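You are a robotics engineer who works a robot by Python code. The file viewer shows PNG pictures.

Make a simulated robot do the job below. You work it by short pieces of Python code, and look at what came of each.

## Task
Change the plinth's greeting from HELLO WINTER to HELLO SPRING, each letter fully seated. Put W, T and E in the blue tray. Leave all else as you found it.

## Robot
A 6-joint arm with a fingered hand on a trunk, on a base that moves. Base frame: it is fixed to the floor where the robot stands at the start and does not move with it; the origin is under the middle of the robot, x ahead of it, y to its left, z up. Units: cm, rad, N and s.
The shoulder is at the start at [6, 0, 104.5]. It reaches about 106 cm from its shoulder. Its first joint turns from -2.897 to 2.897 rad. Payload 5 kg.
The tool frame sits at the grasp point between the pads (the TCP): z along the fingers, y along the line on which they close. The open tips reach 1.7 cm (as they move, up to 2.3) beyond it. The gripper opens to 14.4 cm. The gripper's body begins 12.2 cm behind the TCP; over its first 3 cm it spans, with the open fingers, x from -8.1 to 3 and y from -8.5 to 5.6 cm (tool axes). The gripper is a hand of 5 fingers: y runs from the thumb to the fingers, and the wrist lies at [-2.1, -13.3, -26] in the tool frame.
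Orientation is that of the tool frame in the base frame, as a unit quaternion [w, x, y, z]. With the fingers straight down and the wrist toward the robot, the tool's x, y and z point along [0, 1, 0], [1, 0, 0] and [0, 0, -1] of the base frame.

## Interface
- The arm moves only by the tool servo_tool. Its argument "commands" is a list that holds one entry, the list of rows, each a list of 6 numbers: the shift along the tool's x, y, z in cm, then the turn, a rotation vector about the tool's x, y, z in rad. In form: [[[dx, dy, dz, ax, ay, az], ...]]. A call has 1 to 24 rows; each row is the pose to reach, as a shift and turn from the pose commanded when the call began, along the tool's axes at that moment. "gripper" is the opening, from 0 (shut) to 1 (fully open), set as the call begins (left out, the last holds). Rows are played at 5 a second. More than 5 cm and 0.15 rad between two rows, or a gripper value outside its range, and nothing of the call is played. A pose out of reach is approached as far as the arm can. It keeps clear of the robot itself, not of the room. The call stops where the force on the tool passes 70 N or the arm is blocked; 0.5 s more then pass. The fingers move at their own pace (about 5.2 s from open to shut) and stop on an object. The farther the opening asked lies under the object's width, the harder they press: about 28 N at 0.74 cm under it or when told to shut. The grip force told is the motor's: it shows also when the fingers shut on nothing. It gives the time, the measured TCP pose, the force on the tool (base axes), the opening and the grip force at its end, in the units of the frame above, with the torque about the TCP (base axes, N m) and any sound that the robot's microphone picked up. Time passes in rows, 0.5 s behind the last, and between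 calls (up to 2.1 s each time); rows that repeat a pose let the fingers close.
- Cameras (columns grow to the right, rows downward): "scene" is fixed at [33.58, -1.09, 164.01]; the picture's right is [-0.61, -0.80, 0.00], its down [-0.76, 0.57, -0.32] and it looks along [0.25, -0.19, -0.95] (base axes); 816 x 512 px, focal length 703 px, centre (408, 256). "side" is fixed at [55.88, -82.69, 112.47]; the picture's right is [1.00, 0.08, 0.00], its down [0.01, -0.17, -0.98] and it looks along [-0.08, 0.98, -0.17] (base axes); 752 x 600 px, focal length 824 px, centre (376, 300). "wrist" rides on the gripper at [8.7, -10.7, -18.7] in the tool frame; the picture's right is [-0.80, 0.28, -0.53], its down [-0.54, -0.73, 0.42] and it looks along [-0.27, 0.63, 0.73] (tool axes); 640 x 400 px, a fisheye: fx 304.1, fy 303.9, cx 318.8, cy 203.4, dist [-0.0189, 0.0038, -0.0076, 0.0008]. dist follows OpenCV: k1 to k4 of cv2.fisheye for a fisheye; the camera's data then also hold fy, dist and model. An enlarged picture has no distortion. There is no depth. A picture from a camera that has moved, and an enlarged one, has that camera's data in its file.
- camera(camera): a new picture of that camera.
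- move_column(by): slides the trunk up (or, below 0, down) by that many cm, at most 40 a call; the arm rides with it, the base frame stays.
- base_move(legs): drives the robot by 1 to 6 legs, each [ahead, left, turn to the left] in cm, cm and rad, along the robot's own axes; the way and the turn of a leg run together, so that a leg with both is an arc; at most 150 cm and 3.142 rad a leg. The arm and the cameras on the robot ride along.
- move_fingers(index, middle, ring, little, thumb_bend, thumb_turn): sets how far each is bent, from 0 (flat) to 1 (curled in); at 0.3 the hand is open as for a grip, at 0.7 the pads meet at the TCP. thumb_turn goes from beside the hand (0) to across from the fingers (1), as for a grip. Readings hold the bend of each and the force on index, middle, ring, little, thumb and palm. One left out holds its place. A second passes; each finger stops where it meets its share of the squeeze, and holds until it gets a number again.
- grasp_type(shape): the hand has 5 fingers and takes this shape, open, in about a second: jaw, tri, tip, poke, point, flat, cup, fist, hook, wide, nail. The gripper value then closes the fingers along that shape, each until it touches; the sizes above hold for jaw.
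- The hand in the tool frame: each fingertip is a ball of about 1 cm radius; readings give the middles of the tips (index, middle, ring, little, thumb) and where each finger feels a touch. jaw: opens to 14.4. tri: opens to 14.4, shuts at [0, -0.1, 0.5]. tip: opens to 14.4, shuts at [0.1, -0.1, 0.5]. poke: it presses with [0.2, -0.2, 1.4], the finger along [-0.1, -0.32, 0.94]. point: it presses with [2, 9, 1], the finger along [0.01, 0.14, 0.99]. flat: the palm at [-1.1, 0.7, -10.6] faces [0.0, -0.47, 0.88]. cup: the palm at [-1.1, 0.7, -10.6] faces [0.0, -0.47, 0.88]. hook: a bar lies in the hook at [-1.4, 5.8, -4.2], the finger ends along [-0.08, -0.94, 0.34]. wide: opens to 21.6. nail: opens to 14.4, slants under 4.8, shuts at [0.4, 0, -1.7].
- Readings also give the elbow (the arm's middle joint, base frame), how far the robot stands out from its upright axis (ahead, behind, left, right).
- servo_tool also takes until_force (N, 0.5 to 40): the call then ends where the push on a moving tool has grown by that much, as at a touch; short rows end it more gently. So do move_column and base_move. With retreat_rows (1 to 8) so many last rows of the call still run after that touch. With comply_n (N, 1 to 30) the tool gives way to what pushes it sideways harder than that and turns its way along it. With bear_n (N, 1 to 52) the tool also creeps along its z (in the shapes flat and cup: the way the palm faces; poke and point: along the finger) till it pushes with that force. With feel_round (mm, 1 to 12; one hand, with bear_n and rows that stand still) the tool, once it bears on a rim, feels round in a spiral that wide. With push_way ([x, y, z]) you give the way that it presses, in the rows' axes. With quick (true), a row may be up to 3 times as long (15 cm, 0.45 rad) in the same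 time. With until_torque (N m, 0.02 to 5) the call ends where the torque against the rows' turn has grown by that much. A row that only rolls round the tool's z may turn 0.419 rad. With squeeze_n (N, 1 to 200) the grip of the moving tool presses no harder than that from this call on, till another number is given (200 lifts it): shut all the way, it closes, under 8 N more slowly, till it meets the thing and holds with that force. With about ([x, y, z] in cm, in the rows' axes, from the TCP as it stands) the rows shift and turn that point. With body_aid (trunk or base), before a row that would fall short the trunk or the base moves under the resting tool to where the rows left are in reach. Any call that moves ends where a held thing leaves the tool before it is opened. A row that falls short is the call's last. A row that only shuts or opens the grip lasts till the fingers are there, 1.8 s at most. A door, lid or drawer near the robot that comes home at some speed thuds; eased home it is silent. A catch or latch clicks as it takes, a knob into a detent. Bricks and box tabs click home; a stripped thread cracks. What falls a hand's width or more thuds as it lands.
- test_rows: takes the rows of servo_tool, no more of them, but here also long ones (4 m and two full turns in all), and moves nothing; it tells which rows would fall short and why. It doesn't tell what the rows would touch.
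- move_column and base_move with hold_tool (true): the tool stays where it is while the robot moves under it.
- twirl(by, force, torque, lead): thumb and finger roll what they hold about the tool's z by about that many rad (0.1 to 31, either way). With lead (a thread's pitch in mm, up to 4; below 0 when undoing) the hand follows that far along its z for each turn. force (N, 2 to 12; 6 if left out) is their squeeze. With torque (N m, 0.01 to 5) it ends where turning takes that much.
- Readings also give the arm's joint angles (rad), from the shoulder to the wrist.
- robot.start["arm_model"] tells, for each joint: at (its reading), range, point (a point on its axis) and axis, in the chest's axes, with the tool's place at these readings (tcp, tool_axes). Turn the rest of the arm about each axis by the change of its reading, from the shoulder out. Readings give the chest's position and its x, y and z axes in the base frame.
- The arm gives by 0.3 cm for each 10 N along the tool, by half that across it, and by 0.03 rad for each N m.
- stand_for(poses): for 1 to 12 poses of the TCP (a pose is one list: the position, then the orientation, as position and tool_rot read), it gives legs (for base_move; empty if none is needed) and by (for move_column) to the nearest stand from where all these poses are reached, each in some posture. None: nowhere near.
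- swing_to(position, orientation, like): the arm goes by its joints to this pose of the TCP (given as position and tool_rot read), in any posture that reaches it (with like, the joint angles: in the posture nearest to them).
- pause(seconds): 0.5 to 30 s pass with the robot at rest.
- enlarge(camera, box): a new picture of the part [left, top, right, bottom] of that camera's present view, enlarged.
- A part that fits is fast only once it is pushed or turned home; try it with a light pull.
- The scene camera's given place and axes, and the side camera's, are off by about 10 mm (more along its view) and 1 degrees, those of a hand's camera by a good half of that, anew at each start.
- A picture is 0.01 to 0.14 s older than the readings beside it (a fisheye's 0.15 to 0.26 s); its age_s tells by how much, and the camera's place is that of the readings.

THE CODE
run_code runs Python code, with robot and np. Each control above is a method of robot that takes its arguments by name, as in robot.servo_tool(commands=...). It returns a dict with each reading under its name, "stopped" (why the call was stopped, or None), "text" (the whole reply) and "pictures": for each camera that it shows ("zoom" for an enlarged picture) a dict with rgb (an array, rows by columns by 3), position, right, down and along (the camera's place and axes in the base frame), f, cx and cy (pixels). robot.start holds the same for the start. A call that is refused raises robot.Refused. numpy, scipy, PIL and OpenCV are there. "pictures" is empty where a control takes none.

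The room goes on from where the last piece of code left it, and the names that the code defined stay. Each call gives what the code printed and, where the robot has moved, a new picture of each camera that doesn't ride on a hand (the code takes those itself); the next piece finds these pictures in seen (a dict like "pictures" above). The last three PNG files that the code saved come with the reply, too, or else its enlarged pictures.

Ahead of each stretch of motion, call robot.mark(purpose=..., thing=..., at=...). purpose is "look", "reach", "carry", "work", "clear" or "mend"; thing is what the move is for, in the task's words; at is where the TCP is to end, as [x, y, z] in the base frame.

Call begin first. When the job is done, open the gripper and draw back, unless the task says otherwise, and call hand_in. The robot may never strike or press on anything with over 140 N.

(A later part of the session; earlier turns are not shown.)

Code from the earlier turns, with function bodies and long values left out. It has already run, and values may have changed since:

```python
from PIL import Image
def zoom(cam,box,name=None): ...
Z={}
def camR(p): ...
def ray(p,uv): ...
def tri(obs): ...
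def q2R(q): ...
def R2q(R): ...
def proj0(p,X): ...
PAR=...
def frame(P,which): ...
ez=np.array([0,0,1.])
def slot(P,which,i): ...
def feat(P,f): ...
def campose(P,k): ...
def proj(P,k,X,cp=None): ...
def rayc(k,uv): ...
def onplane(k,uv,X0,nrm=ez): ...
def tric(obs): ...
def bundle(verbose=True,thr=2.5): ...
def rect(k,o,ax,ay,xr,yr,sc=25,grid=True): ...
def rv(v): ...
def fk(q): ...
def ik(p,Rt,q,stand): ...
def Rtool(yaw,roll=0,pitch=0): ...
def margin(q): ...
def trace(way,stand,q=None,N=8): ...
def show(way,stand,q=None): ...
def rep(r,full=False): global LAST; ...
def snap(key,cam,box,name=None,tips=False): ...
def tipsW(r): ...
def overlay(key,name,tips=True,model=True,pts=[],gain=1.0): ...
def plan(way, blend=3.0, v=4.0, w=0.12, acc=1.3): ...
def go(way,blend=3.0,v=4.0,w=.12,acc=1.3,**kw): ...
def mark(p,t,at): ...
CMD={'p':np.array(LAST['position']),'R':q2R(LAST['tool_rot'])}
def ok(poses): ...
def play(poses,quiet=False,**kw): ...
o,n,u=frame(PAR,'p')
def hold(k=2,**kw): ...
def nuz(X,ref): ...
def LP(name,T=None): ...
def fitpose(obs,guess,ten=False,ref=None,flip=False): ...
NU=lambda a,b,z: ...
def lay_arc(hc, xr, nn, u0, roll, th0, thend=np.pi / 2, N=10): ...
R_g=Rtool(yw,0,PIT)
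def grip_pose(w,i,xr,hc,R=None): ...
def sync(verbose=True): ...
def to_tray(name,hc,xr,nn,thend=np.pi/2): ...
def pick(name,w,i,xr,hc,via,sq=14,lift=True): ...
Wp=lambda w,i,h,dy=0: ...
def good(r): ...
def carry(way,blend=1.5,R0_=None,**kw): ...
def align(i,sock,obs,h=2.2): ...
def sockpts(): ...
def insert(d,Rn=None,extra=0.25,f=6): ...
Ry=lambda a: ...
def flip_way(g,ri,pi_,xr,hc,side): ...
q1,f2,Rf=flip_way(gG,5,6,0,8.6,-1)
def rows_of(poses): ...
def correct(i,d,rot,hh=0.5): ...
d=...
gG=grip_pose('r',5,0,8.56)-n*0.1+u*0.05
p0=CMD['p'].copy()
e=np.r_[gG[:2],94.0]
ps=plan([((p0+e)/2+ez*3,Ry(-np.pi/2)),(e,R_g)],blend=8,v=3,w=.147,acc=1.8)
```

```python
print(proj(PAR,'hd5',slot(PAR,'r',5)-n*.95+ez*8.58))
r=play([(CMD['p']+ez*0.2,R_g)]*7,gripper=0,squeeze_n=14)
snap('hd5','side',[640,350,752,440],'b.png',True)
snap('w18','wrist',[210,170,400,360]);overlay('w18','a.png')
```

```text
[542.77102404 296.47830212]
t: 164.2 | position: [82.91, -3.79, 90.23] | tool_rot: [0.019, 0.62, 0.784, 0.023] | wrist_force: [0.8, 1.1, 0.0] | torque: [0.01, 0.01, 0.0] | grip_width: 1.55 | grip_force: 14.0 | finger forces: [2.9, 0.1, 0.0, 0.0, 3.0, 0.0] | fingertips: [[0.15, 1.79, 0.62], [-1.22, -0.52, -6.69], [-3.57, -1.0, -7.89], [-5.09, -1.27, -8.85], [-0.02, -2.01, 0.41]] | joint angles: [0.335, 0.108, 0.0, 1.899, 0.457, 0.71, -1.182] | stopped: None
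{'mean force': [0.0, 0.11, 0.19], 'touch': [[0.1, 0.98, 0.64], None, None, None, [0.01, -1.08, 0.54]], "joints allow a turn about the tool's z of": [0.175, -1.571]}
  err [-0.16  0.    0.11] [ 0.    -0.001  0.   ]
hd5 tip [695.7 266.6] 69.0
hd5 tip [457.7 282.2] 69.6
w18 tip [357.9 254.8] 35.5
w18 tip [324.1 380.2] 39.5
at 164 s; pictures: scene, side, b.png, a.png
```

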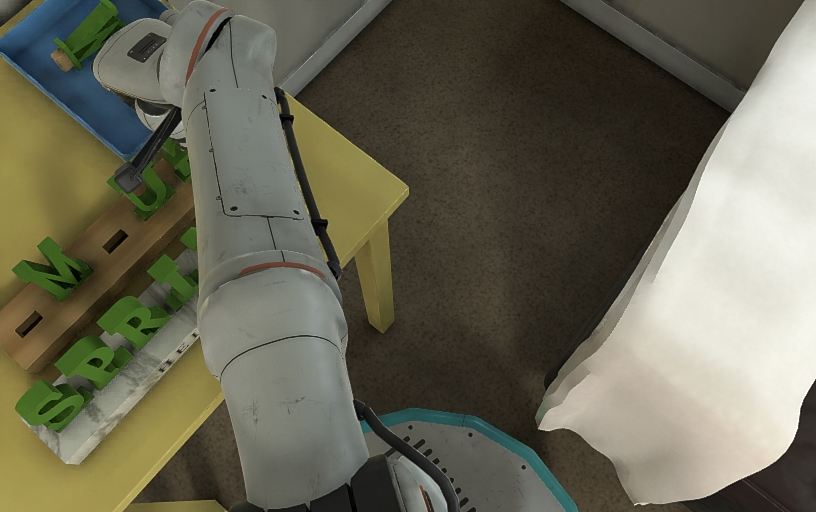

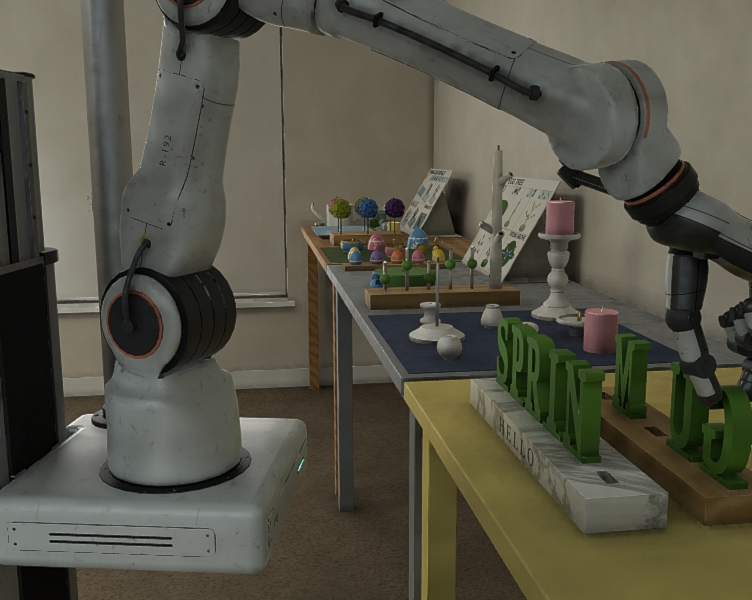

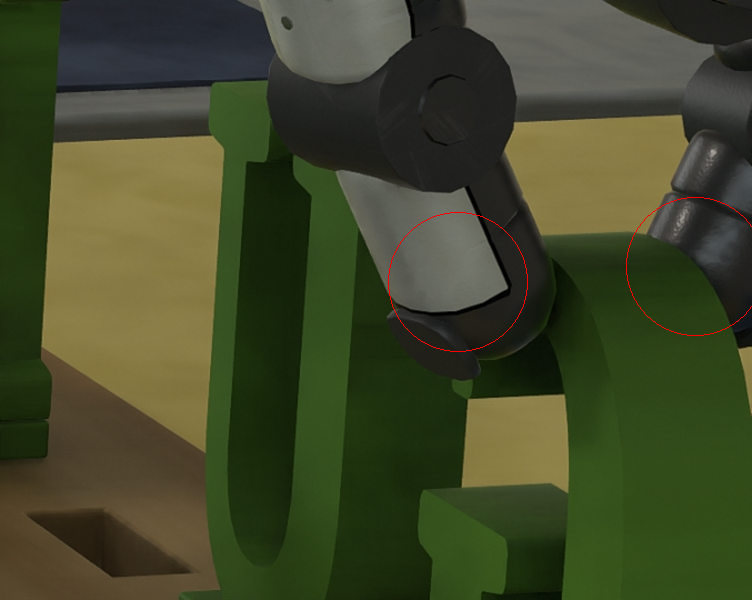

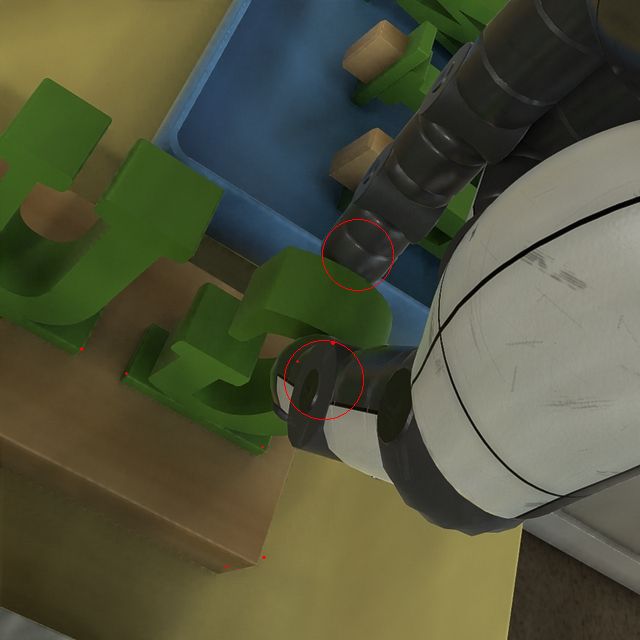

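```python
r=rep(robot.pause(seconds=0.5))
assert good(r)
yc=(r['fingertips'][0][1]+r['fingertips'][4][1])/2
p1=grip_pose('p',6,0,8.7,Rf)+n*(0.25+yc)
mark('carry','letter G',p1)
p0=CMD['p'].copy();f2=lambda p:np.r_[p[:2],94.3]
play([(p0+ez*h,R_g) for h in(.35,.9,1.6,2.6,3.6)]+[(f2(p0-u*.2-n*.4),R_g)])
ps=plan([(f2((p0+p1)/2-u*1.8),Ry(-np.pi/2)),(f2(p1-u*1.3+n*1),Ry(-np.pi+.3)),(p1+ez*2.8-u*.3,Rf)],blend=2,v=2,w=.147,acc=1.0)
print(len(ps));play(ps)
rep(robot.pause(seconds=0.5))
snap('w20','wrist',[235,250,325,340],'b.png')
snap('hd10','side',[550,400,675,500],'c.png')
snap('hs10','scene',[190,165,326,250.3],'a.png')
```

```text
t: 164.7 | position: [82.9, -3.78, 90.19] | tool_rot: [0.019, 0.62, 0.784, 0.022] | wrist_force: [0.2, 0.1, 0.3] | torque: [-0.02, -0.01, 0.0] | grip_width: 1.58 | grip_force: 14.0 | finger forces: [12.0, 0.1, 0.0, 0.0, 11.9, 0.1] | fingertips: [[0.13, 1.71, 0.55], [-1.22, -0.5, -7.59], [-3.51, -1.0, -8.58], [-5.07, -0.98, -9.39], [0.01, -1.9, 0.35]] | joint angles: [0.335, 0.108, 0.0, 1.899, 0.459, 0.71, -1.183] | stopped: None
{'mean force': [-0.29, -0.16, 0.35], 'touch': [[0.19, 1.04, 0.46], None, None, None, [0.06, -0.95, 0.36]]}
t: 166.3 | position: [82.63, -4.04, 94.29] | tool_rot: [0.019, 0.621, 0.784, 0.021] | wrist_force: [0.4, 0.2, -0.9] | torque: [-0.01, -0.05, -0.02] | grip_width: 1.58 | grip_force: 14.0 | finger forces: [12.0, 0.0, 0.0, 0.0, 12.0, 0.1] | fingertips: [[0.13, 1.71, 0.55], [-1.15, -0.28, -8.26], [-3.58, -0.71, -9.27], [-5.29, -0.73, -9.97], [0.01, -1.9, 0.35]] | joint angles: [0.344, 0.066, 0.0, 1.843, 0.365, 0.808, -1.129] | stopped: None
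{'touch': [[0.12, 0.96, 0.46], None, None, None, [-0.04, -1.01, 0.35]], "joints allow a turn about the tool's z of": [0.349, -1.571]}
  err [-0.09  0.04 -0.01] [ 0.004 -0.004  0.002]
23
t: 171.4 | position: [71.87, -6.39, 93.57] | tool_rot: [0.024, 0.784, -0.62, -0.02] | wrist_force: [0.3, -0.5, -1.2] | torque: [0.02, -0.03, 0.05] | grip_width: 1.55 | grip_force: 13.8 | finger forces: [12.4, 0.0, 0.0, 0.0, 12.2, 0.1] | fingertips: [[0.13, 1.71, 0.55], [-1.15, -0.28, -8.26], [-3.58, -0.71, -9.27], [-5.29, -0.73, -9.97], [0.08, -1.87, 0.45]] | joint angles: [0.117, 0.494, 0.0, 1.29, -1.415, 2.726, 1.593] | stopped: None
{'touch': [[0.09, 1.01, 0.43], None, None, None, [0.12, -1.0, 0.38]], "joints allow a turn about the tool's z of": [0.175, -4.712]}
  err [ 0.06 -0.03 -0.04] [-0.002 -0.002  0.   ]
t: 171.9 | position: [71.87, -6.38, 93.57] | tool_rot: [0.023, 0.784, -0.62, -0.02] | wrist_force: [0.0, -1.2, -0.7] | torque: [0.0, -0.01, -0.03] | grip_width: 1.54 | grip_force: 13.9 | finger forces: [12.4, 0.1, 0.1, 0.0, 12.3, 0.0] | fingertips: [[0.06, 1.7, 0.62], [-1.15, -0.28, -8.26], [-3.58, -0.71, -9.27], [-5.29, -0.73, -9.97], [0.24, -1.79, 0.47]] | joint angles: [0.117, 0.494, 0.0, 1.292, -1.415, 2.726, 1.592] | stopped: None
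{'mean force': [-0.11, 0.27, -0.37], 'touch': [[0.18, 0.93, 0.5], None, None, None, [0.19, -0.93, 0.37]]}
at 172 s; pictures: scene, side, b.png, c.png, a.png
```

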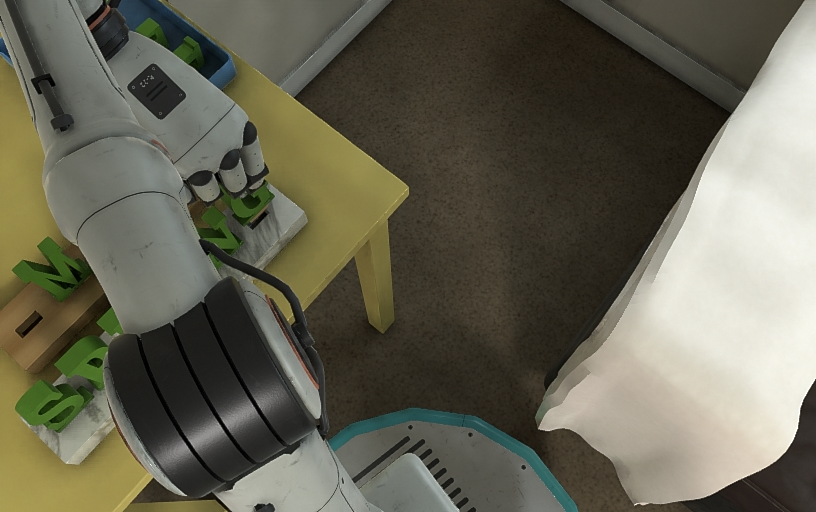

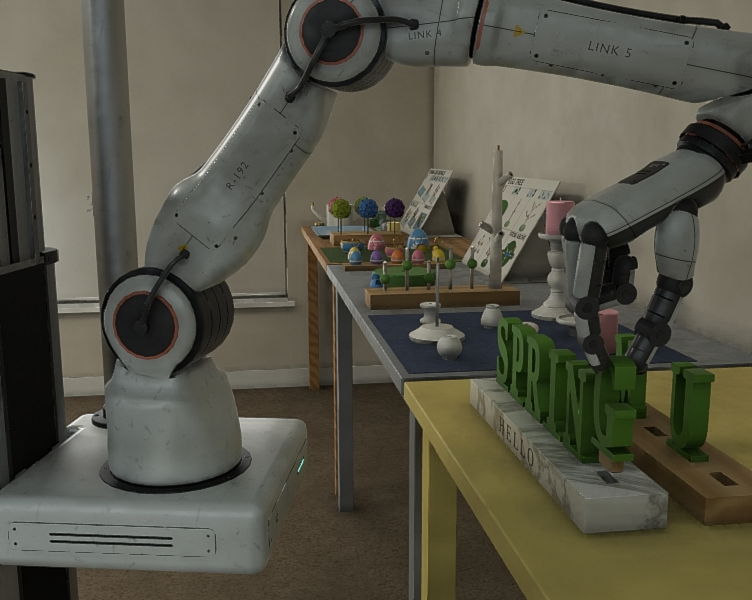

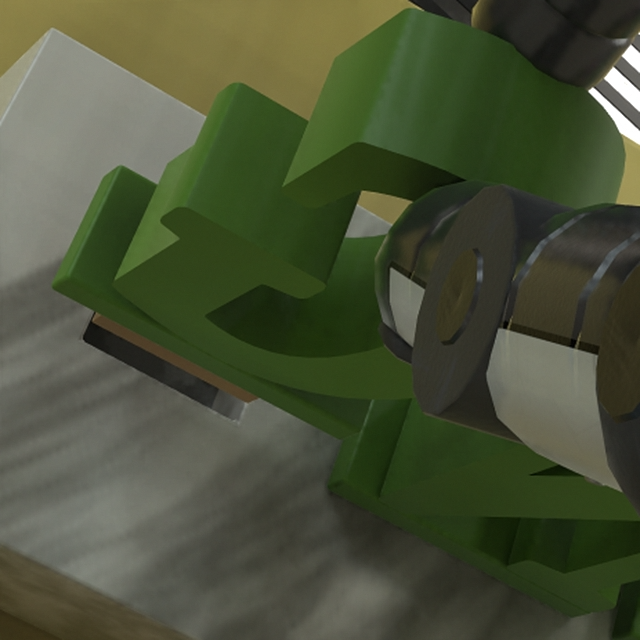

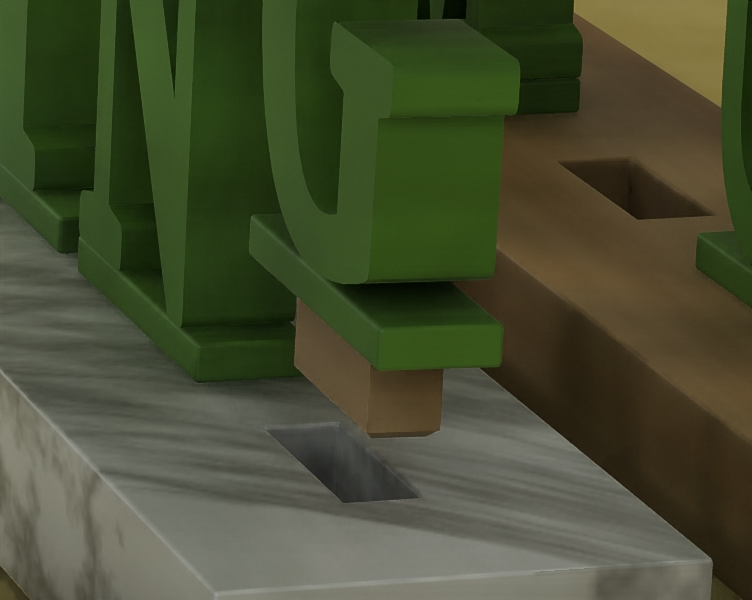

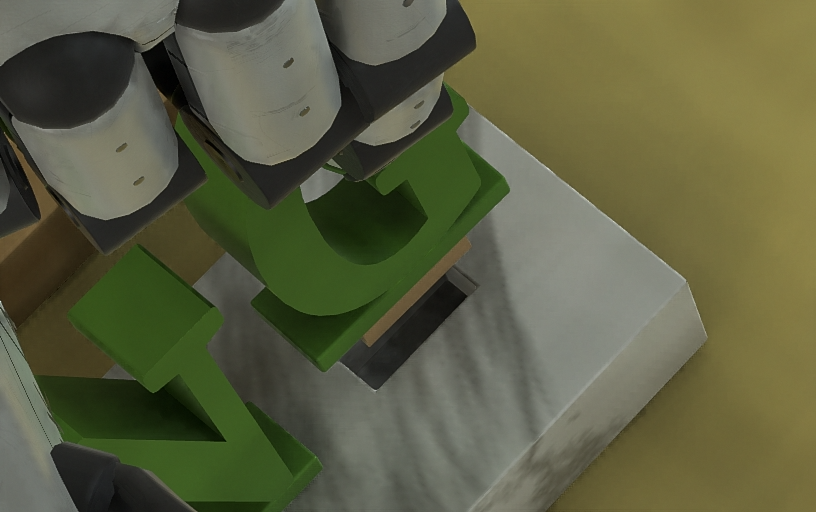

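```python
X,R,d=align(6,[('hd10','fl',(264,429)),('hd10','fr',(342,503)),('hd10','br',(423,498)),('hd10','bl',(342,423)),('hs10','fr',(480,287)),('hs10','fl',(375,392)),('w20','br',(80,339)),('w20','bl',(240,425))],
[('hd10','Tflb',(294,363)),('hd10','Tfrb',(368,437)),('hd10','Tbrb',(441,434)),('hd10','Fflb',(249,253)),('hd10','Fflt',(251,215)),('hd10','Ffrb',(379,371)),('hd10','Fbrb',(501,366)),('hd10','Ffrt',(380,328)),
('hs10','Ffrb',(510,189)),('hs10','Fblt',(250,303)),('hs10','Fflb',(326,373)),('hs10','Tfrb',(471,246)),('hs10','Tflb',(368,348)),
('w20','Tbrb',(93,322)),('w20','Tblb',(249,403)),('w20','Fbrb',(52,288)),('w20','Ffrt',(118,165)),('w20','Fblb',(341,440))],h=2.8)
```

```text
{'hd10': [[4.1, -4.3], [6.2, -3.6], [-1.4, -3.2], [-3.0, -2.5]], 'hs10': [[-5.8, -3.7], [-2.1, -3.7]], 'w20': [[9.7, 21.6], [5.7, 17.5]]}
foot [ 0.18 -0.36  2.75] tenon tip [ 0.17 -0.36  1.25] rot(n,u,z) [ 0.004  0.005 -0.015] sd [0.01  0.012 0.014 0.005 0.01  0.004]
res [[2.0, 1.0], [3.0, -3.0], [-3.0, -4.0], [-0.0, -2.0], [-0.0, -2.0], [5.0, 1.0], [1.0, 1.0], [6.0, 4.0], [-0.0, 3.0], [4.0, 3.0], [1.0, 1.0], [-2.0, 3.0], [2.0, 1.0], [0.0, -2.0], [-3.0, 1.0], [0.0, -4.0], [4.0, 0.0], [-2.0, 2.0]]
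at 172 s; pictures: none, as the robot has not moved
```

```python
insert(d,rv([0,0,0.018])@CMD['R'])
snap('hd10','side',[550,400,675,500],'c.png')
snap('hs10','scene',[190,165,326,250.3],'a.png')
```

```text
t: 173.5 | position: [71.56, -6.08, 92.35] | tool_rot: [0.023, 0.789, -0.613, -0.021] | wrist_force: [0.0, 0.2, -0.9] | torque: [0.03, 0.02, 0.01] | grip_width: 1.51 | grip_force: 13.7 | finger forces: [12.9, 0.0, 0.0, 0.0, 13.0, 0.0] | fingertips: [[0.06, 1.7, 0.62], [-1.15, -0.28, -8.26], [-3.58, -0.71, -9.27], [-5.29, -0.73, -9.97], [0.24, -1.79, 0.47]] | joint angles: [0.108, 0.487, 0.0, 1.33, -1.34, 2.635, 1.669] | stopped: stopped in row 5: the force on the tool changed by as much as was asked; the commanded pose now lies on the row's line, as far along as the tool got
{'touch': [[0.17, 0.97, 0.44], None, None, None, [0.09, -1.08, 0.39]], "joints allow a turn about the tool's z of": [1.222, -4.712], 'stopped in row 5': "the force on the tool changed by as much as was asked; the commanded pose now lies on the row's line, as far along as the tool got"}
went down 1.26 of 2.75
at 173 s; pictures: scene, side, c.png, a.png
```

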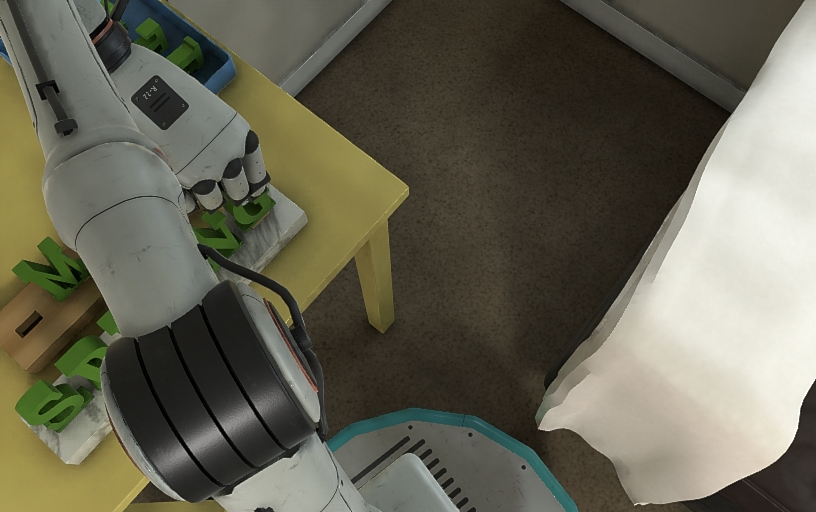

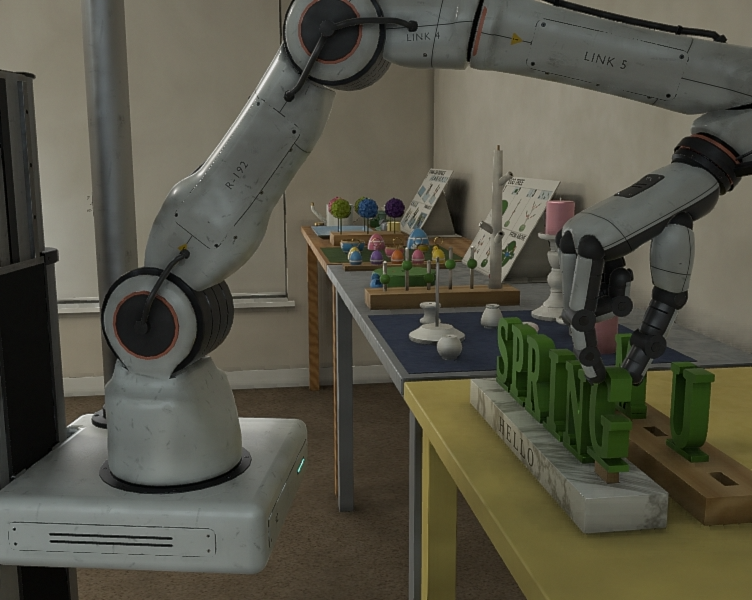

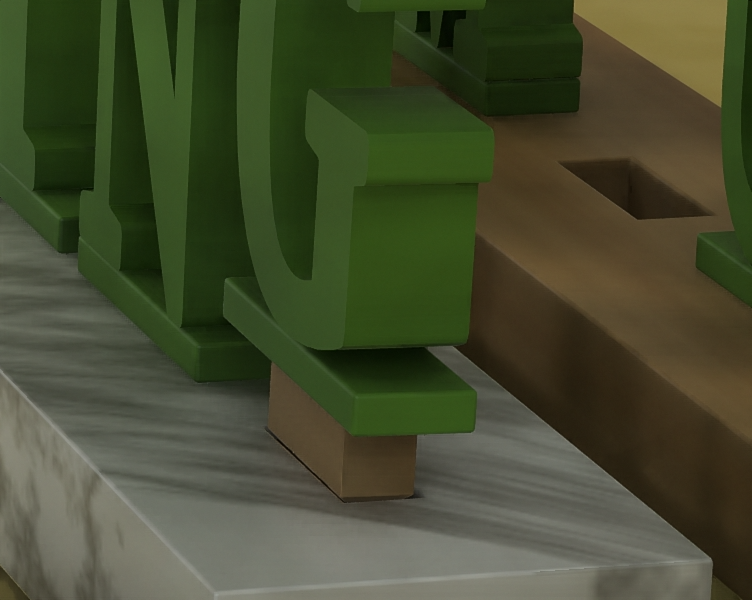

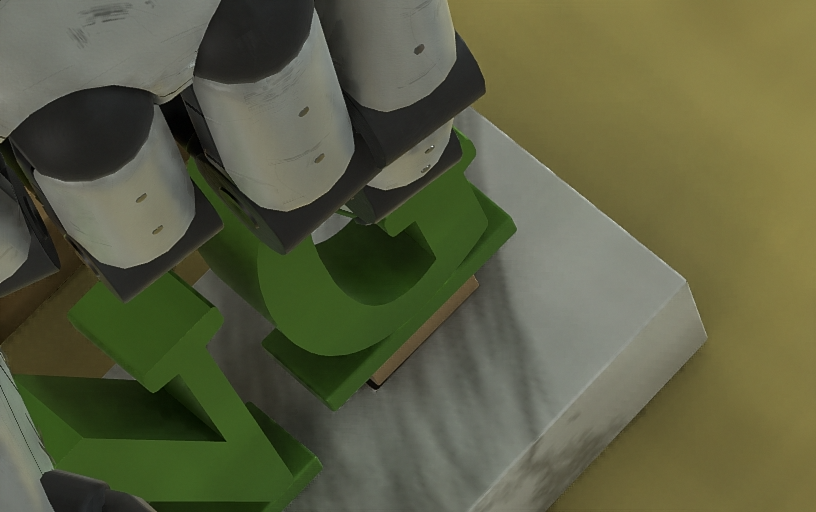

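```python
CMD['p'],CMD['R']=sync()
snap('w20','wrist',[235,275,290,330]);overlay('w20','b.png',tips=False,model=False,gain=1.4)
snap('hd10','side',[585,455,635,495]);overlay('hd10','c.png',tips=False,model=False,gain=1.5)
snap('hs10','scene',[230,198,286,233]);overlay('hs10','a.png',tips=False,model=False,gain=1.4)
```

```text
sync [-0.02  0.03  0.1 ] [ 0.0022  0.005  -0.0008] measured-cmd [ 0.02 -0.03 -0.1 ]
at 173 s; pictures: scene, side, b.png, c.png, a.png
```

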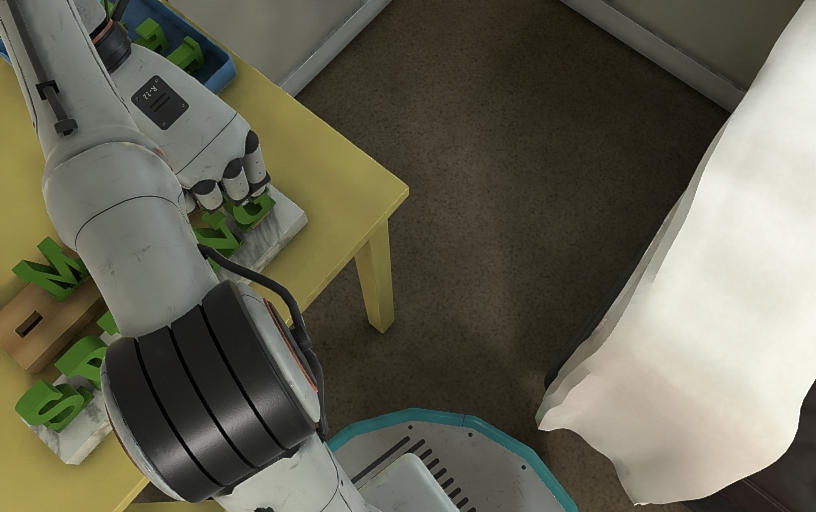

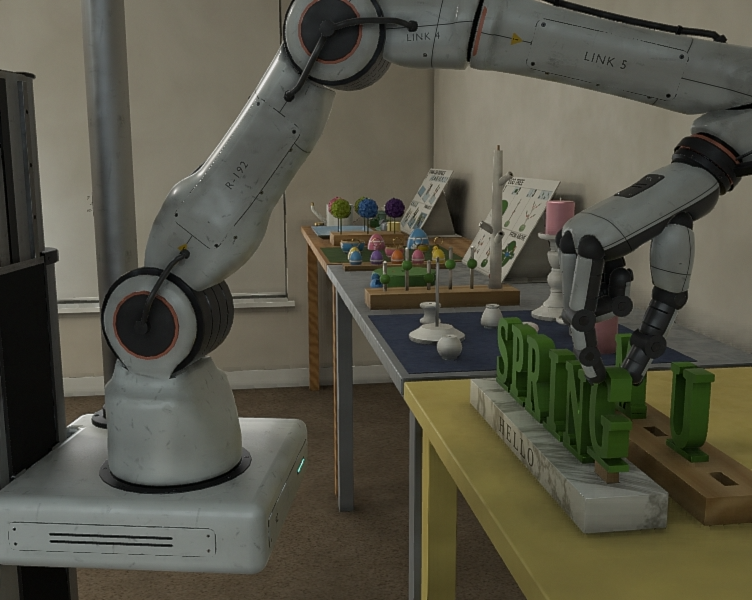

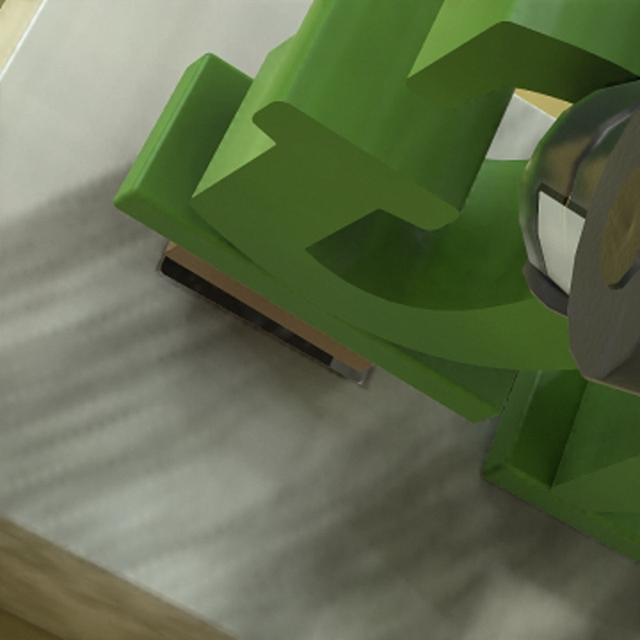

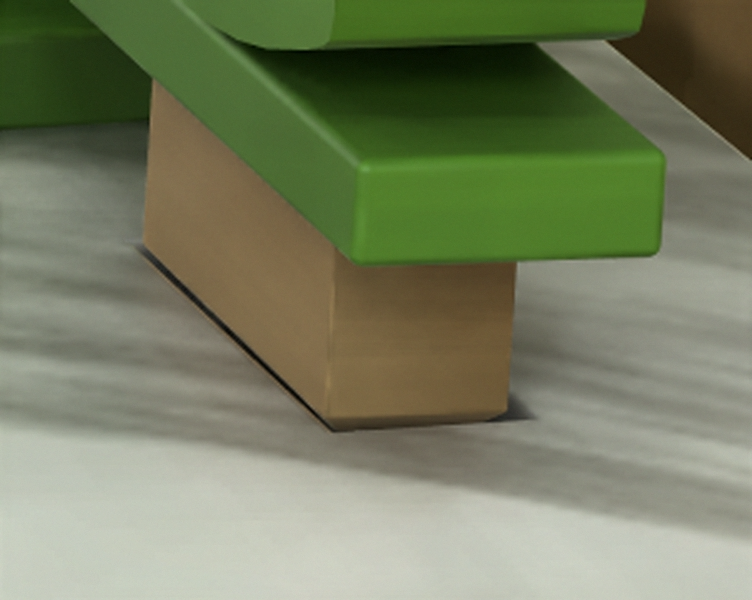

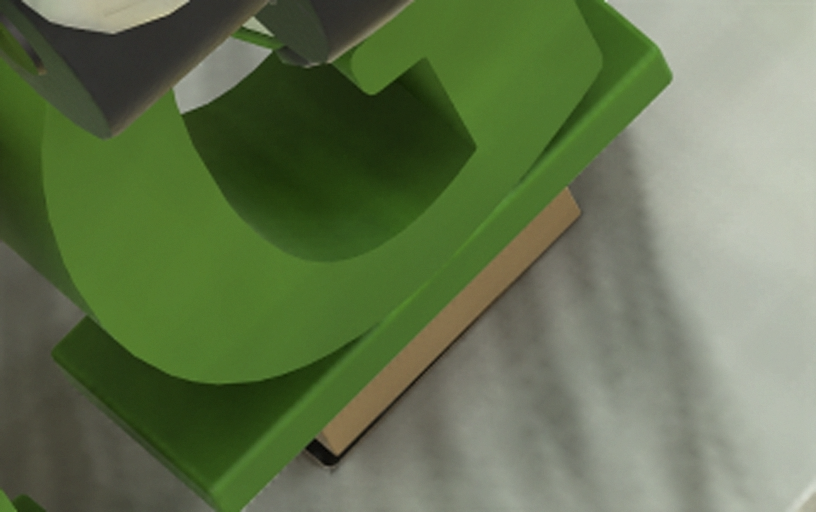

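```python
p=CMD['p']+n*0.11+u*0.05;Rc=CMD['R']
mark('work','letter G',p-ez*1.55)
r=play([(p-ez*h,Rc) for h in(0.03,.15,.35,.65,1.0,1.3,1.55,1.8)],until_force=7)
snap('hd10','side',[550,400,675,500],'c.png')
snap('hs10','scene',[190,165,326,250.3],'a.png')
```

```text
t: 175.3 | position: [71.7, -6.04, 90.97] | tool_rot: [0.023, 0.789, -0.613, -0.019] | wrist_force: [-0.3, -1.9, 6.1] | torque: [-0.03, 0.07, -0.01] | grip_width: 1.44 | grip_force: 13.8 | finger forces: [13.6, 0.1, 0.1, 0.1, 13.1, 0.0] | fingertips: [[0.13, 1.77, 0.61], [-1.15, -0.28, -8.26], [-3.58, -0.71, -9.27], [-5.29, -0.73, -9.97], [0.11, -1.81, 0.42]] | joint angles: [0.106, 0.496, 0.0, 1.354, -1.272, 2.559, 1.744] | stopped: None
{'touch': [[0.03, 1.0, 0.52], None, None, None, [0.08, -0.9, 0.36]], "joints allow a turn about the tool's z of": [1.222, -2.618]}
  err [ 0.06 -0.07  0.32] [ 0.    -0.002  0.001]
at 175 s; pictures: scene, side, c.png, a.png
```

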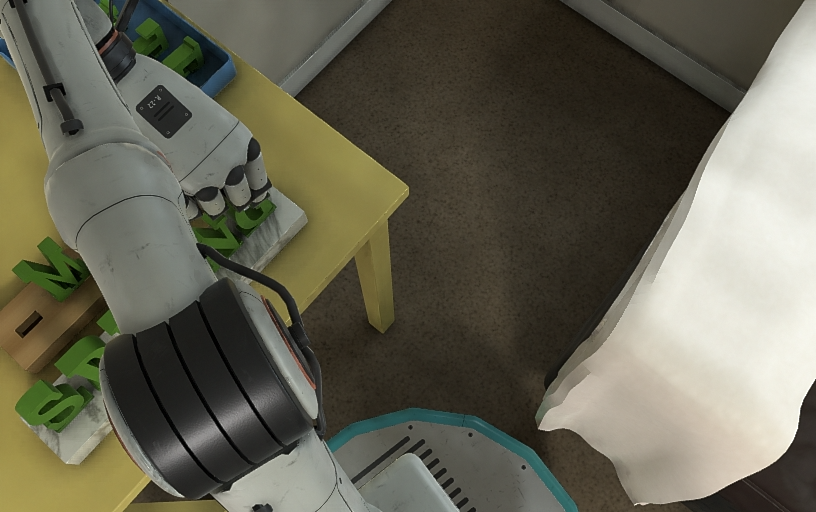

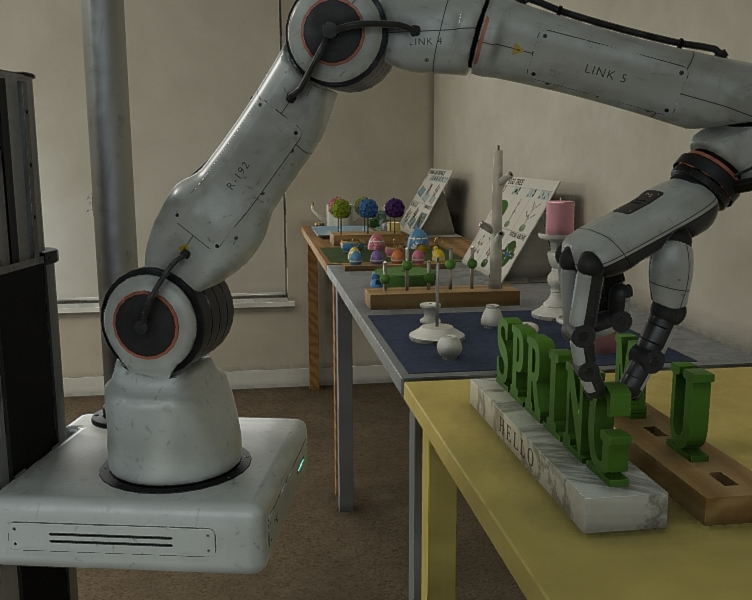

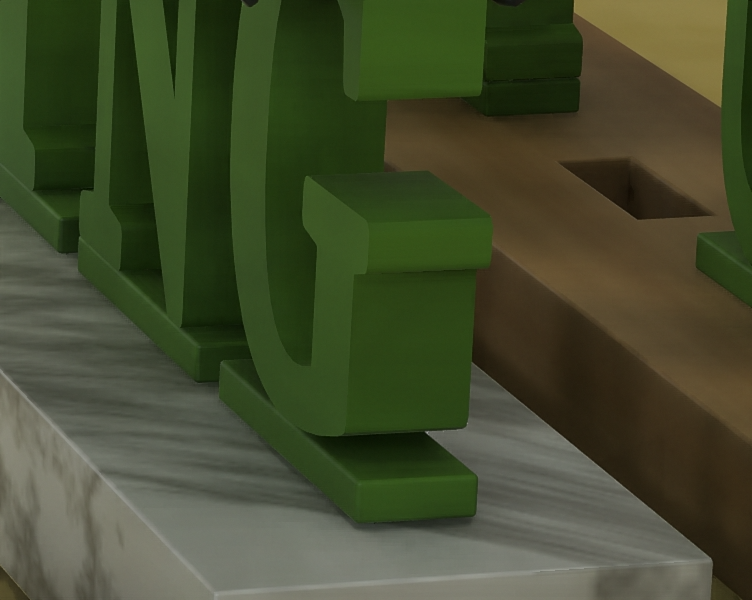

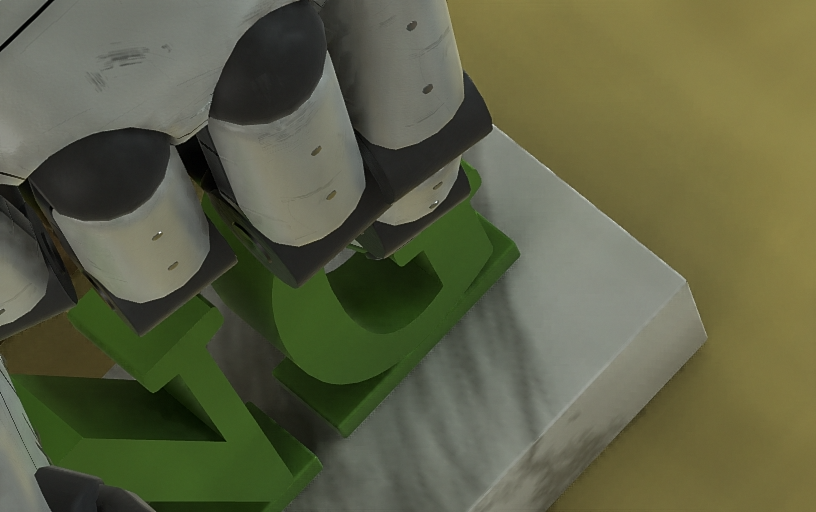

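```python
end=np.array([54,-22,104.])
mark('clear','letter G',end)
play([(CMD['p']+ez*.3,CMD['R'])]*6,gripper=0.32)
go([(CMD['p']+ez*3.8,CMD['R'])],v=2)
go([(end,Ry(-np.pi+1.0))],gripper=1.0,v=3)
snap('f1','scene',[0,100,320,480],'a.png')
snap('f2','side',[460,300,648,450]);snap('f3','side',[564,390,752,540])
Image.fromarray(np.hstack([Z['d2']['rgb'],Z['f2']['rgb']])).save('b.png')
Image.fromarray(np.hstack([Z['d1']['rgb'],Z['f3']['rgb']])).save('c.png')
```

```text
t: 177.0 | position: [71.65, -6.01, 90.97] | tool_rot: [0.024, 0.79, -0.613, -0.021] | wrist_force: [0.5, -0.1, -0.9] | torque: [-0.02, 0.01, 0.0] | grip_width: 4.74 | grip_force: 0.2 | finger forces: [0.0, 0.0, 0.1, 0.1, 0.1, 0.0] | fingertips: [[-0.01, 3.36, 0.52], [-1.23, -0.59, -7.14], [-3.55, -0.98, -7.89], [-5.17, -1.13, -8.99], [-0.02, -3.5, 0.36]] | joint angles: [0.106, 0.494, 0.0, 1.356, -1.274, 2.56, 1.742] | stopped: None
{'mean force': [0.0, -0.27, 0.03], "joints allow a turn about the tool's z of": [1.222, -2.618]}
  err [ 0.01 -0.04  0.02] [-0.004 -0.004 -0.   ]
t: 178.0 | position: [71.59, -6.12, 94.98] | tool_rot: [0.024, 0.789, -0.613, -0.02] | wrist_force: [-0.2, -0.3, -0.2] | torque: [0.02, -0.02, -0.04] | grip_width: 4.76 | grip_force: 0.0 | finger forces: [0.1, 0.0, 0.1, 0.0, 0.0, 0.0] | fingertips: [[-0.01, 3.36, 0.52], [-1.28, -0.47, -6.78], [-3.55, -0.98, -7.89], [-5.15, -1.23, -8.8], [-0.02, -3.5, 0.36]] | joint angles: [0.108, 0.48, 0.0, 1.281, -1.484, 2.793, 1.517] | stopped: None
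{"joints allow a turn about the tool's z of": [0.0, -4.538]}
  err [-0.05 -0.15  0.23] [-0.003 -0.002  0.001]
t: 181.4 | position: [54.03, -21.92, 104.11] | tool_rot: [0.028, 0.985, -0.169, -0.005] | wrist_force: [-0.3, -0.4, 0.5] | torque: [0.02, 0.0, -0.01] | grip_width: 13.02 | grip_force: 0.1 | finger forces: [0.0, 0.0, 0.1, 0.0, 0.0, 0.0] | fingertips: [[-0.03, 8.03, 0.4], [-1.23, -0.48, -6.68], [-3.55, -0.98, -7.89], [-5.15, -1.23, -8.8], [-0.03, -8.35, 0.31]] | joint angles: [0.398, -0.295, 0.0, 1.963, -1.251, 1.761, 1.047] | stopped: None
{"joints allow a turn about the tool's z of": [1.222, -0.349]}
  err [0.03 0.08 0.11] [ 0.003 -0.     0.002]
at 182 s; pictures: scene, side, a.png, b.png, c.png
```

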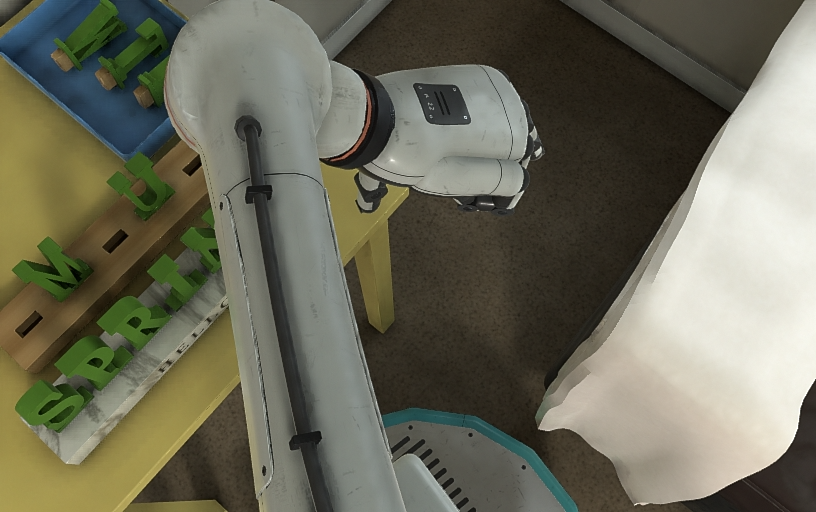

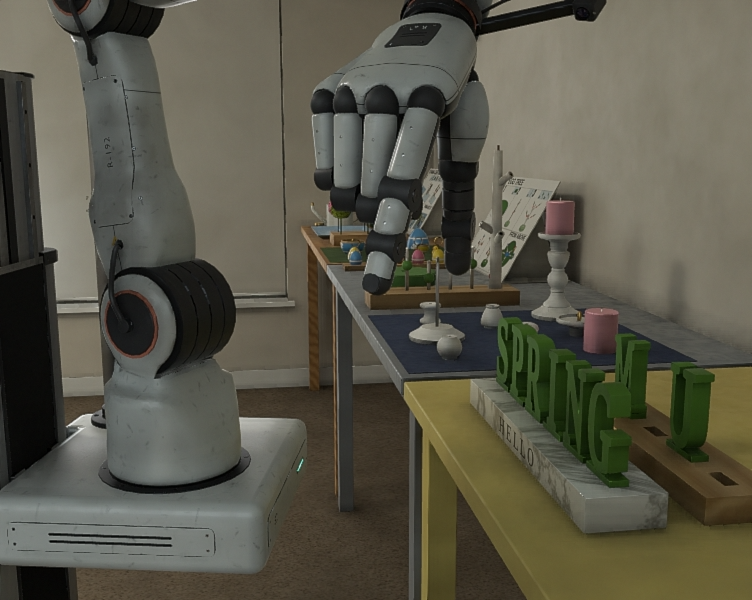

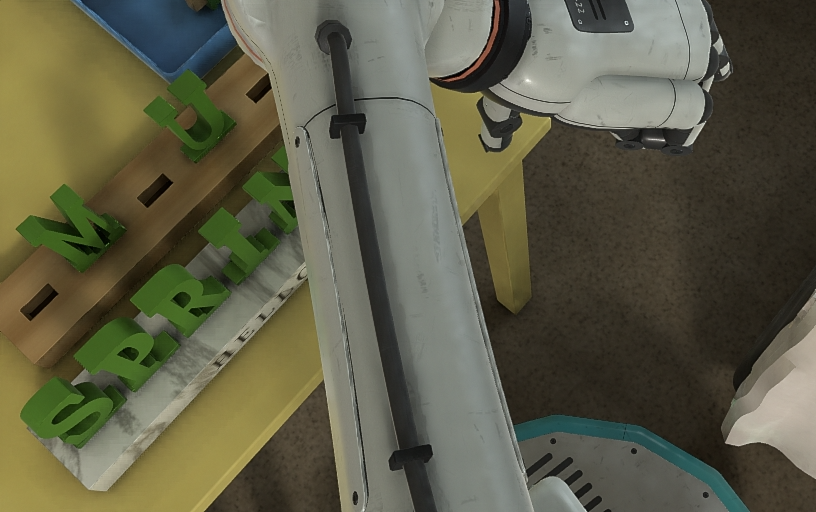

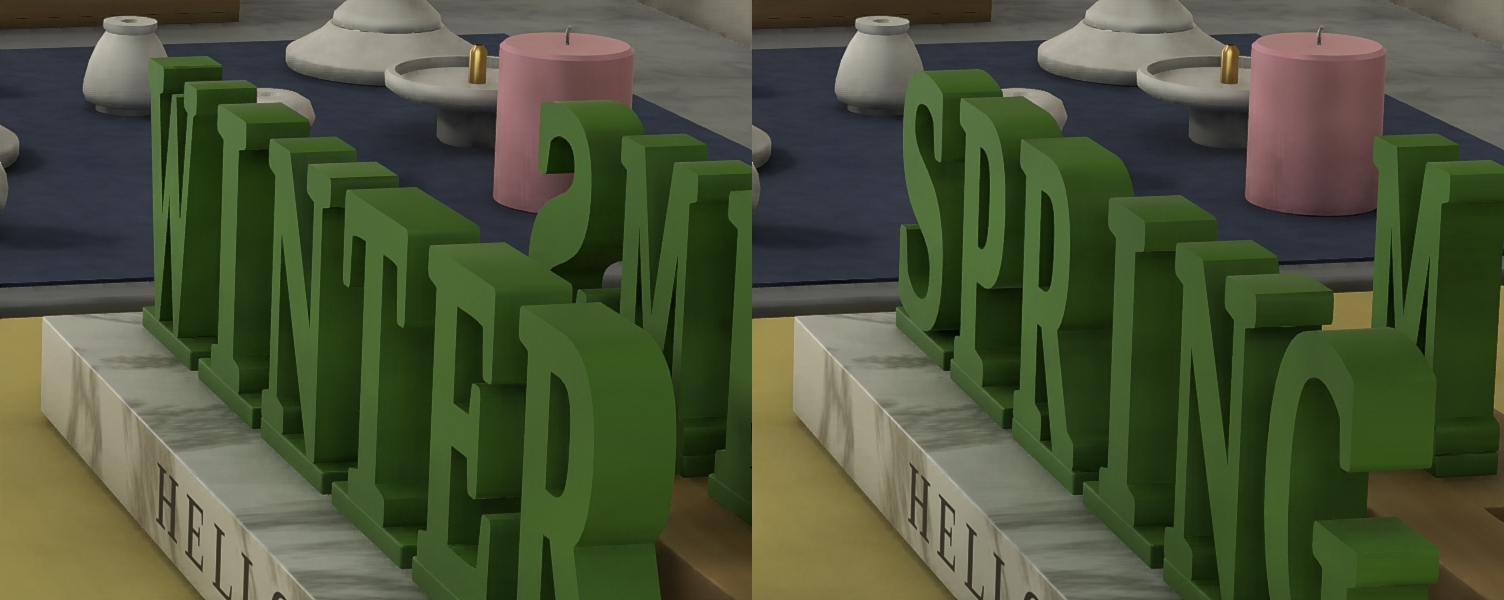

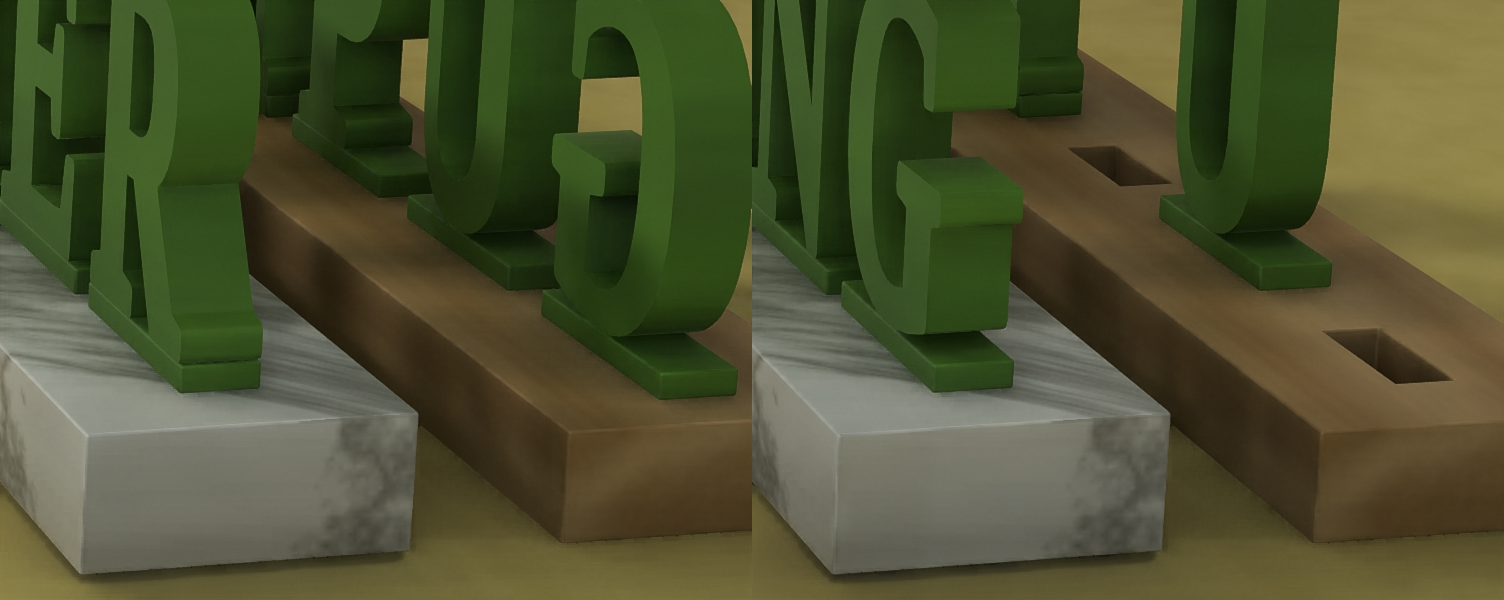

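Request:
hand_in()

```text
Handed in.
```

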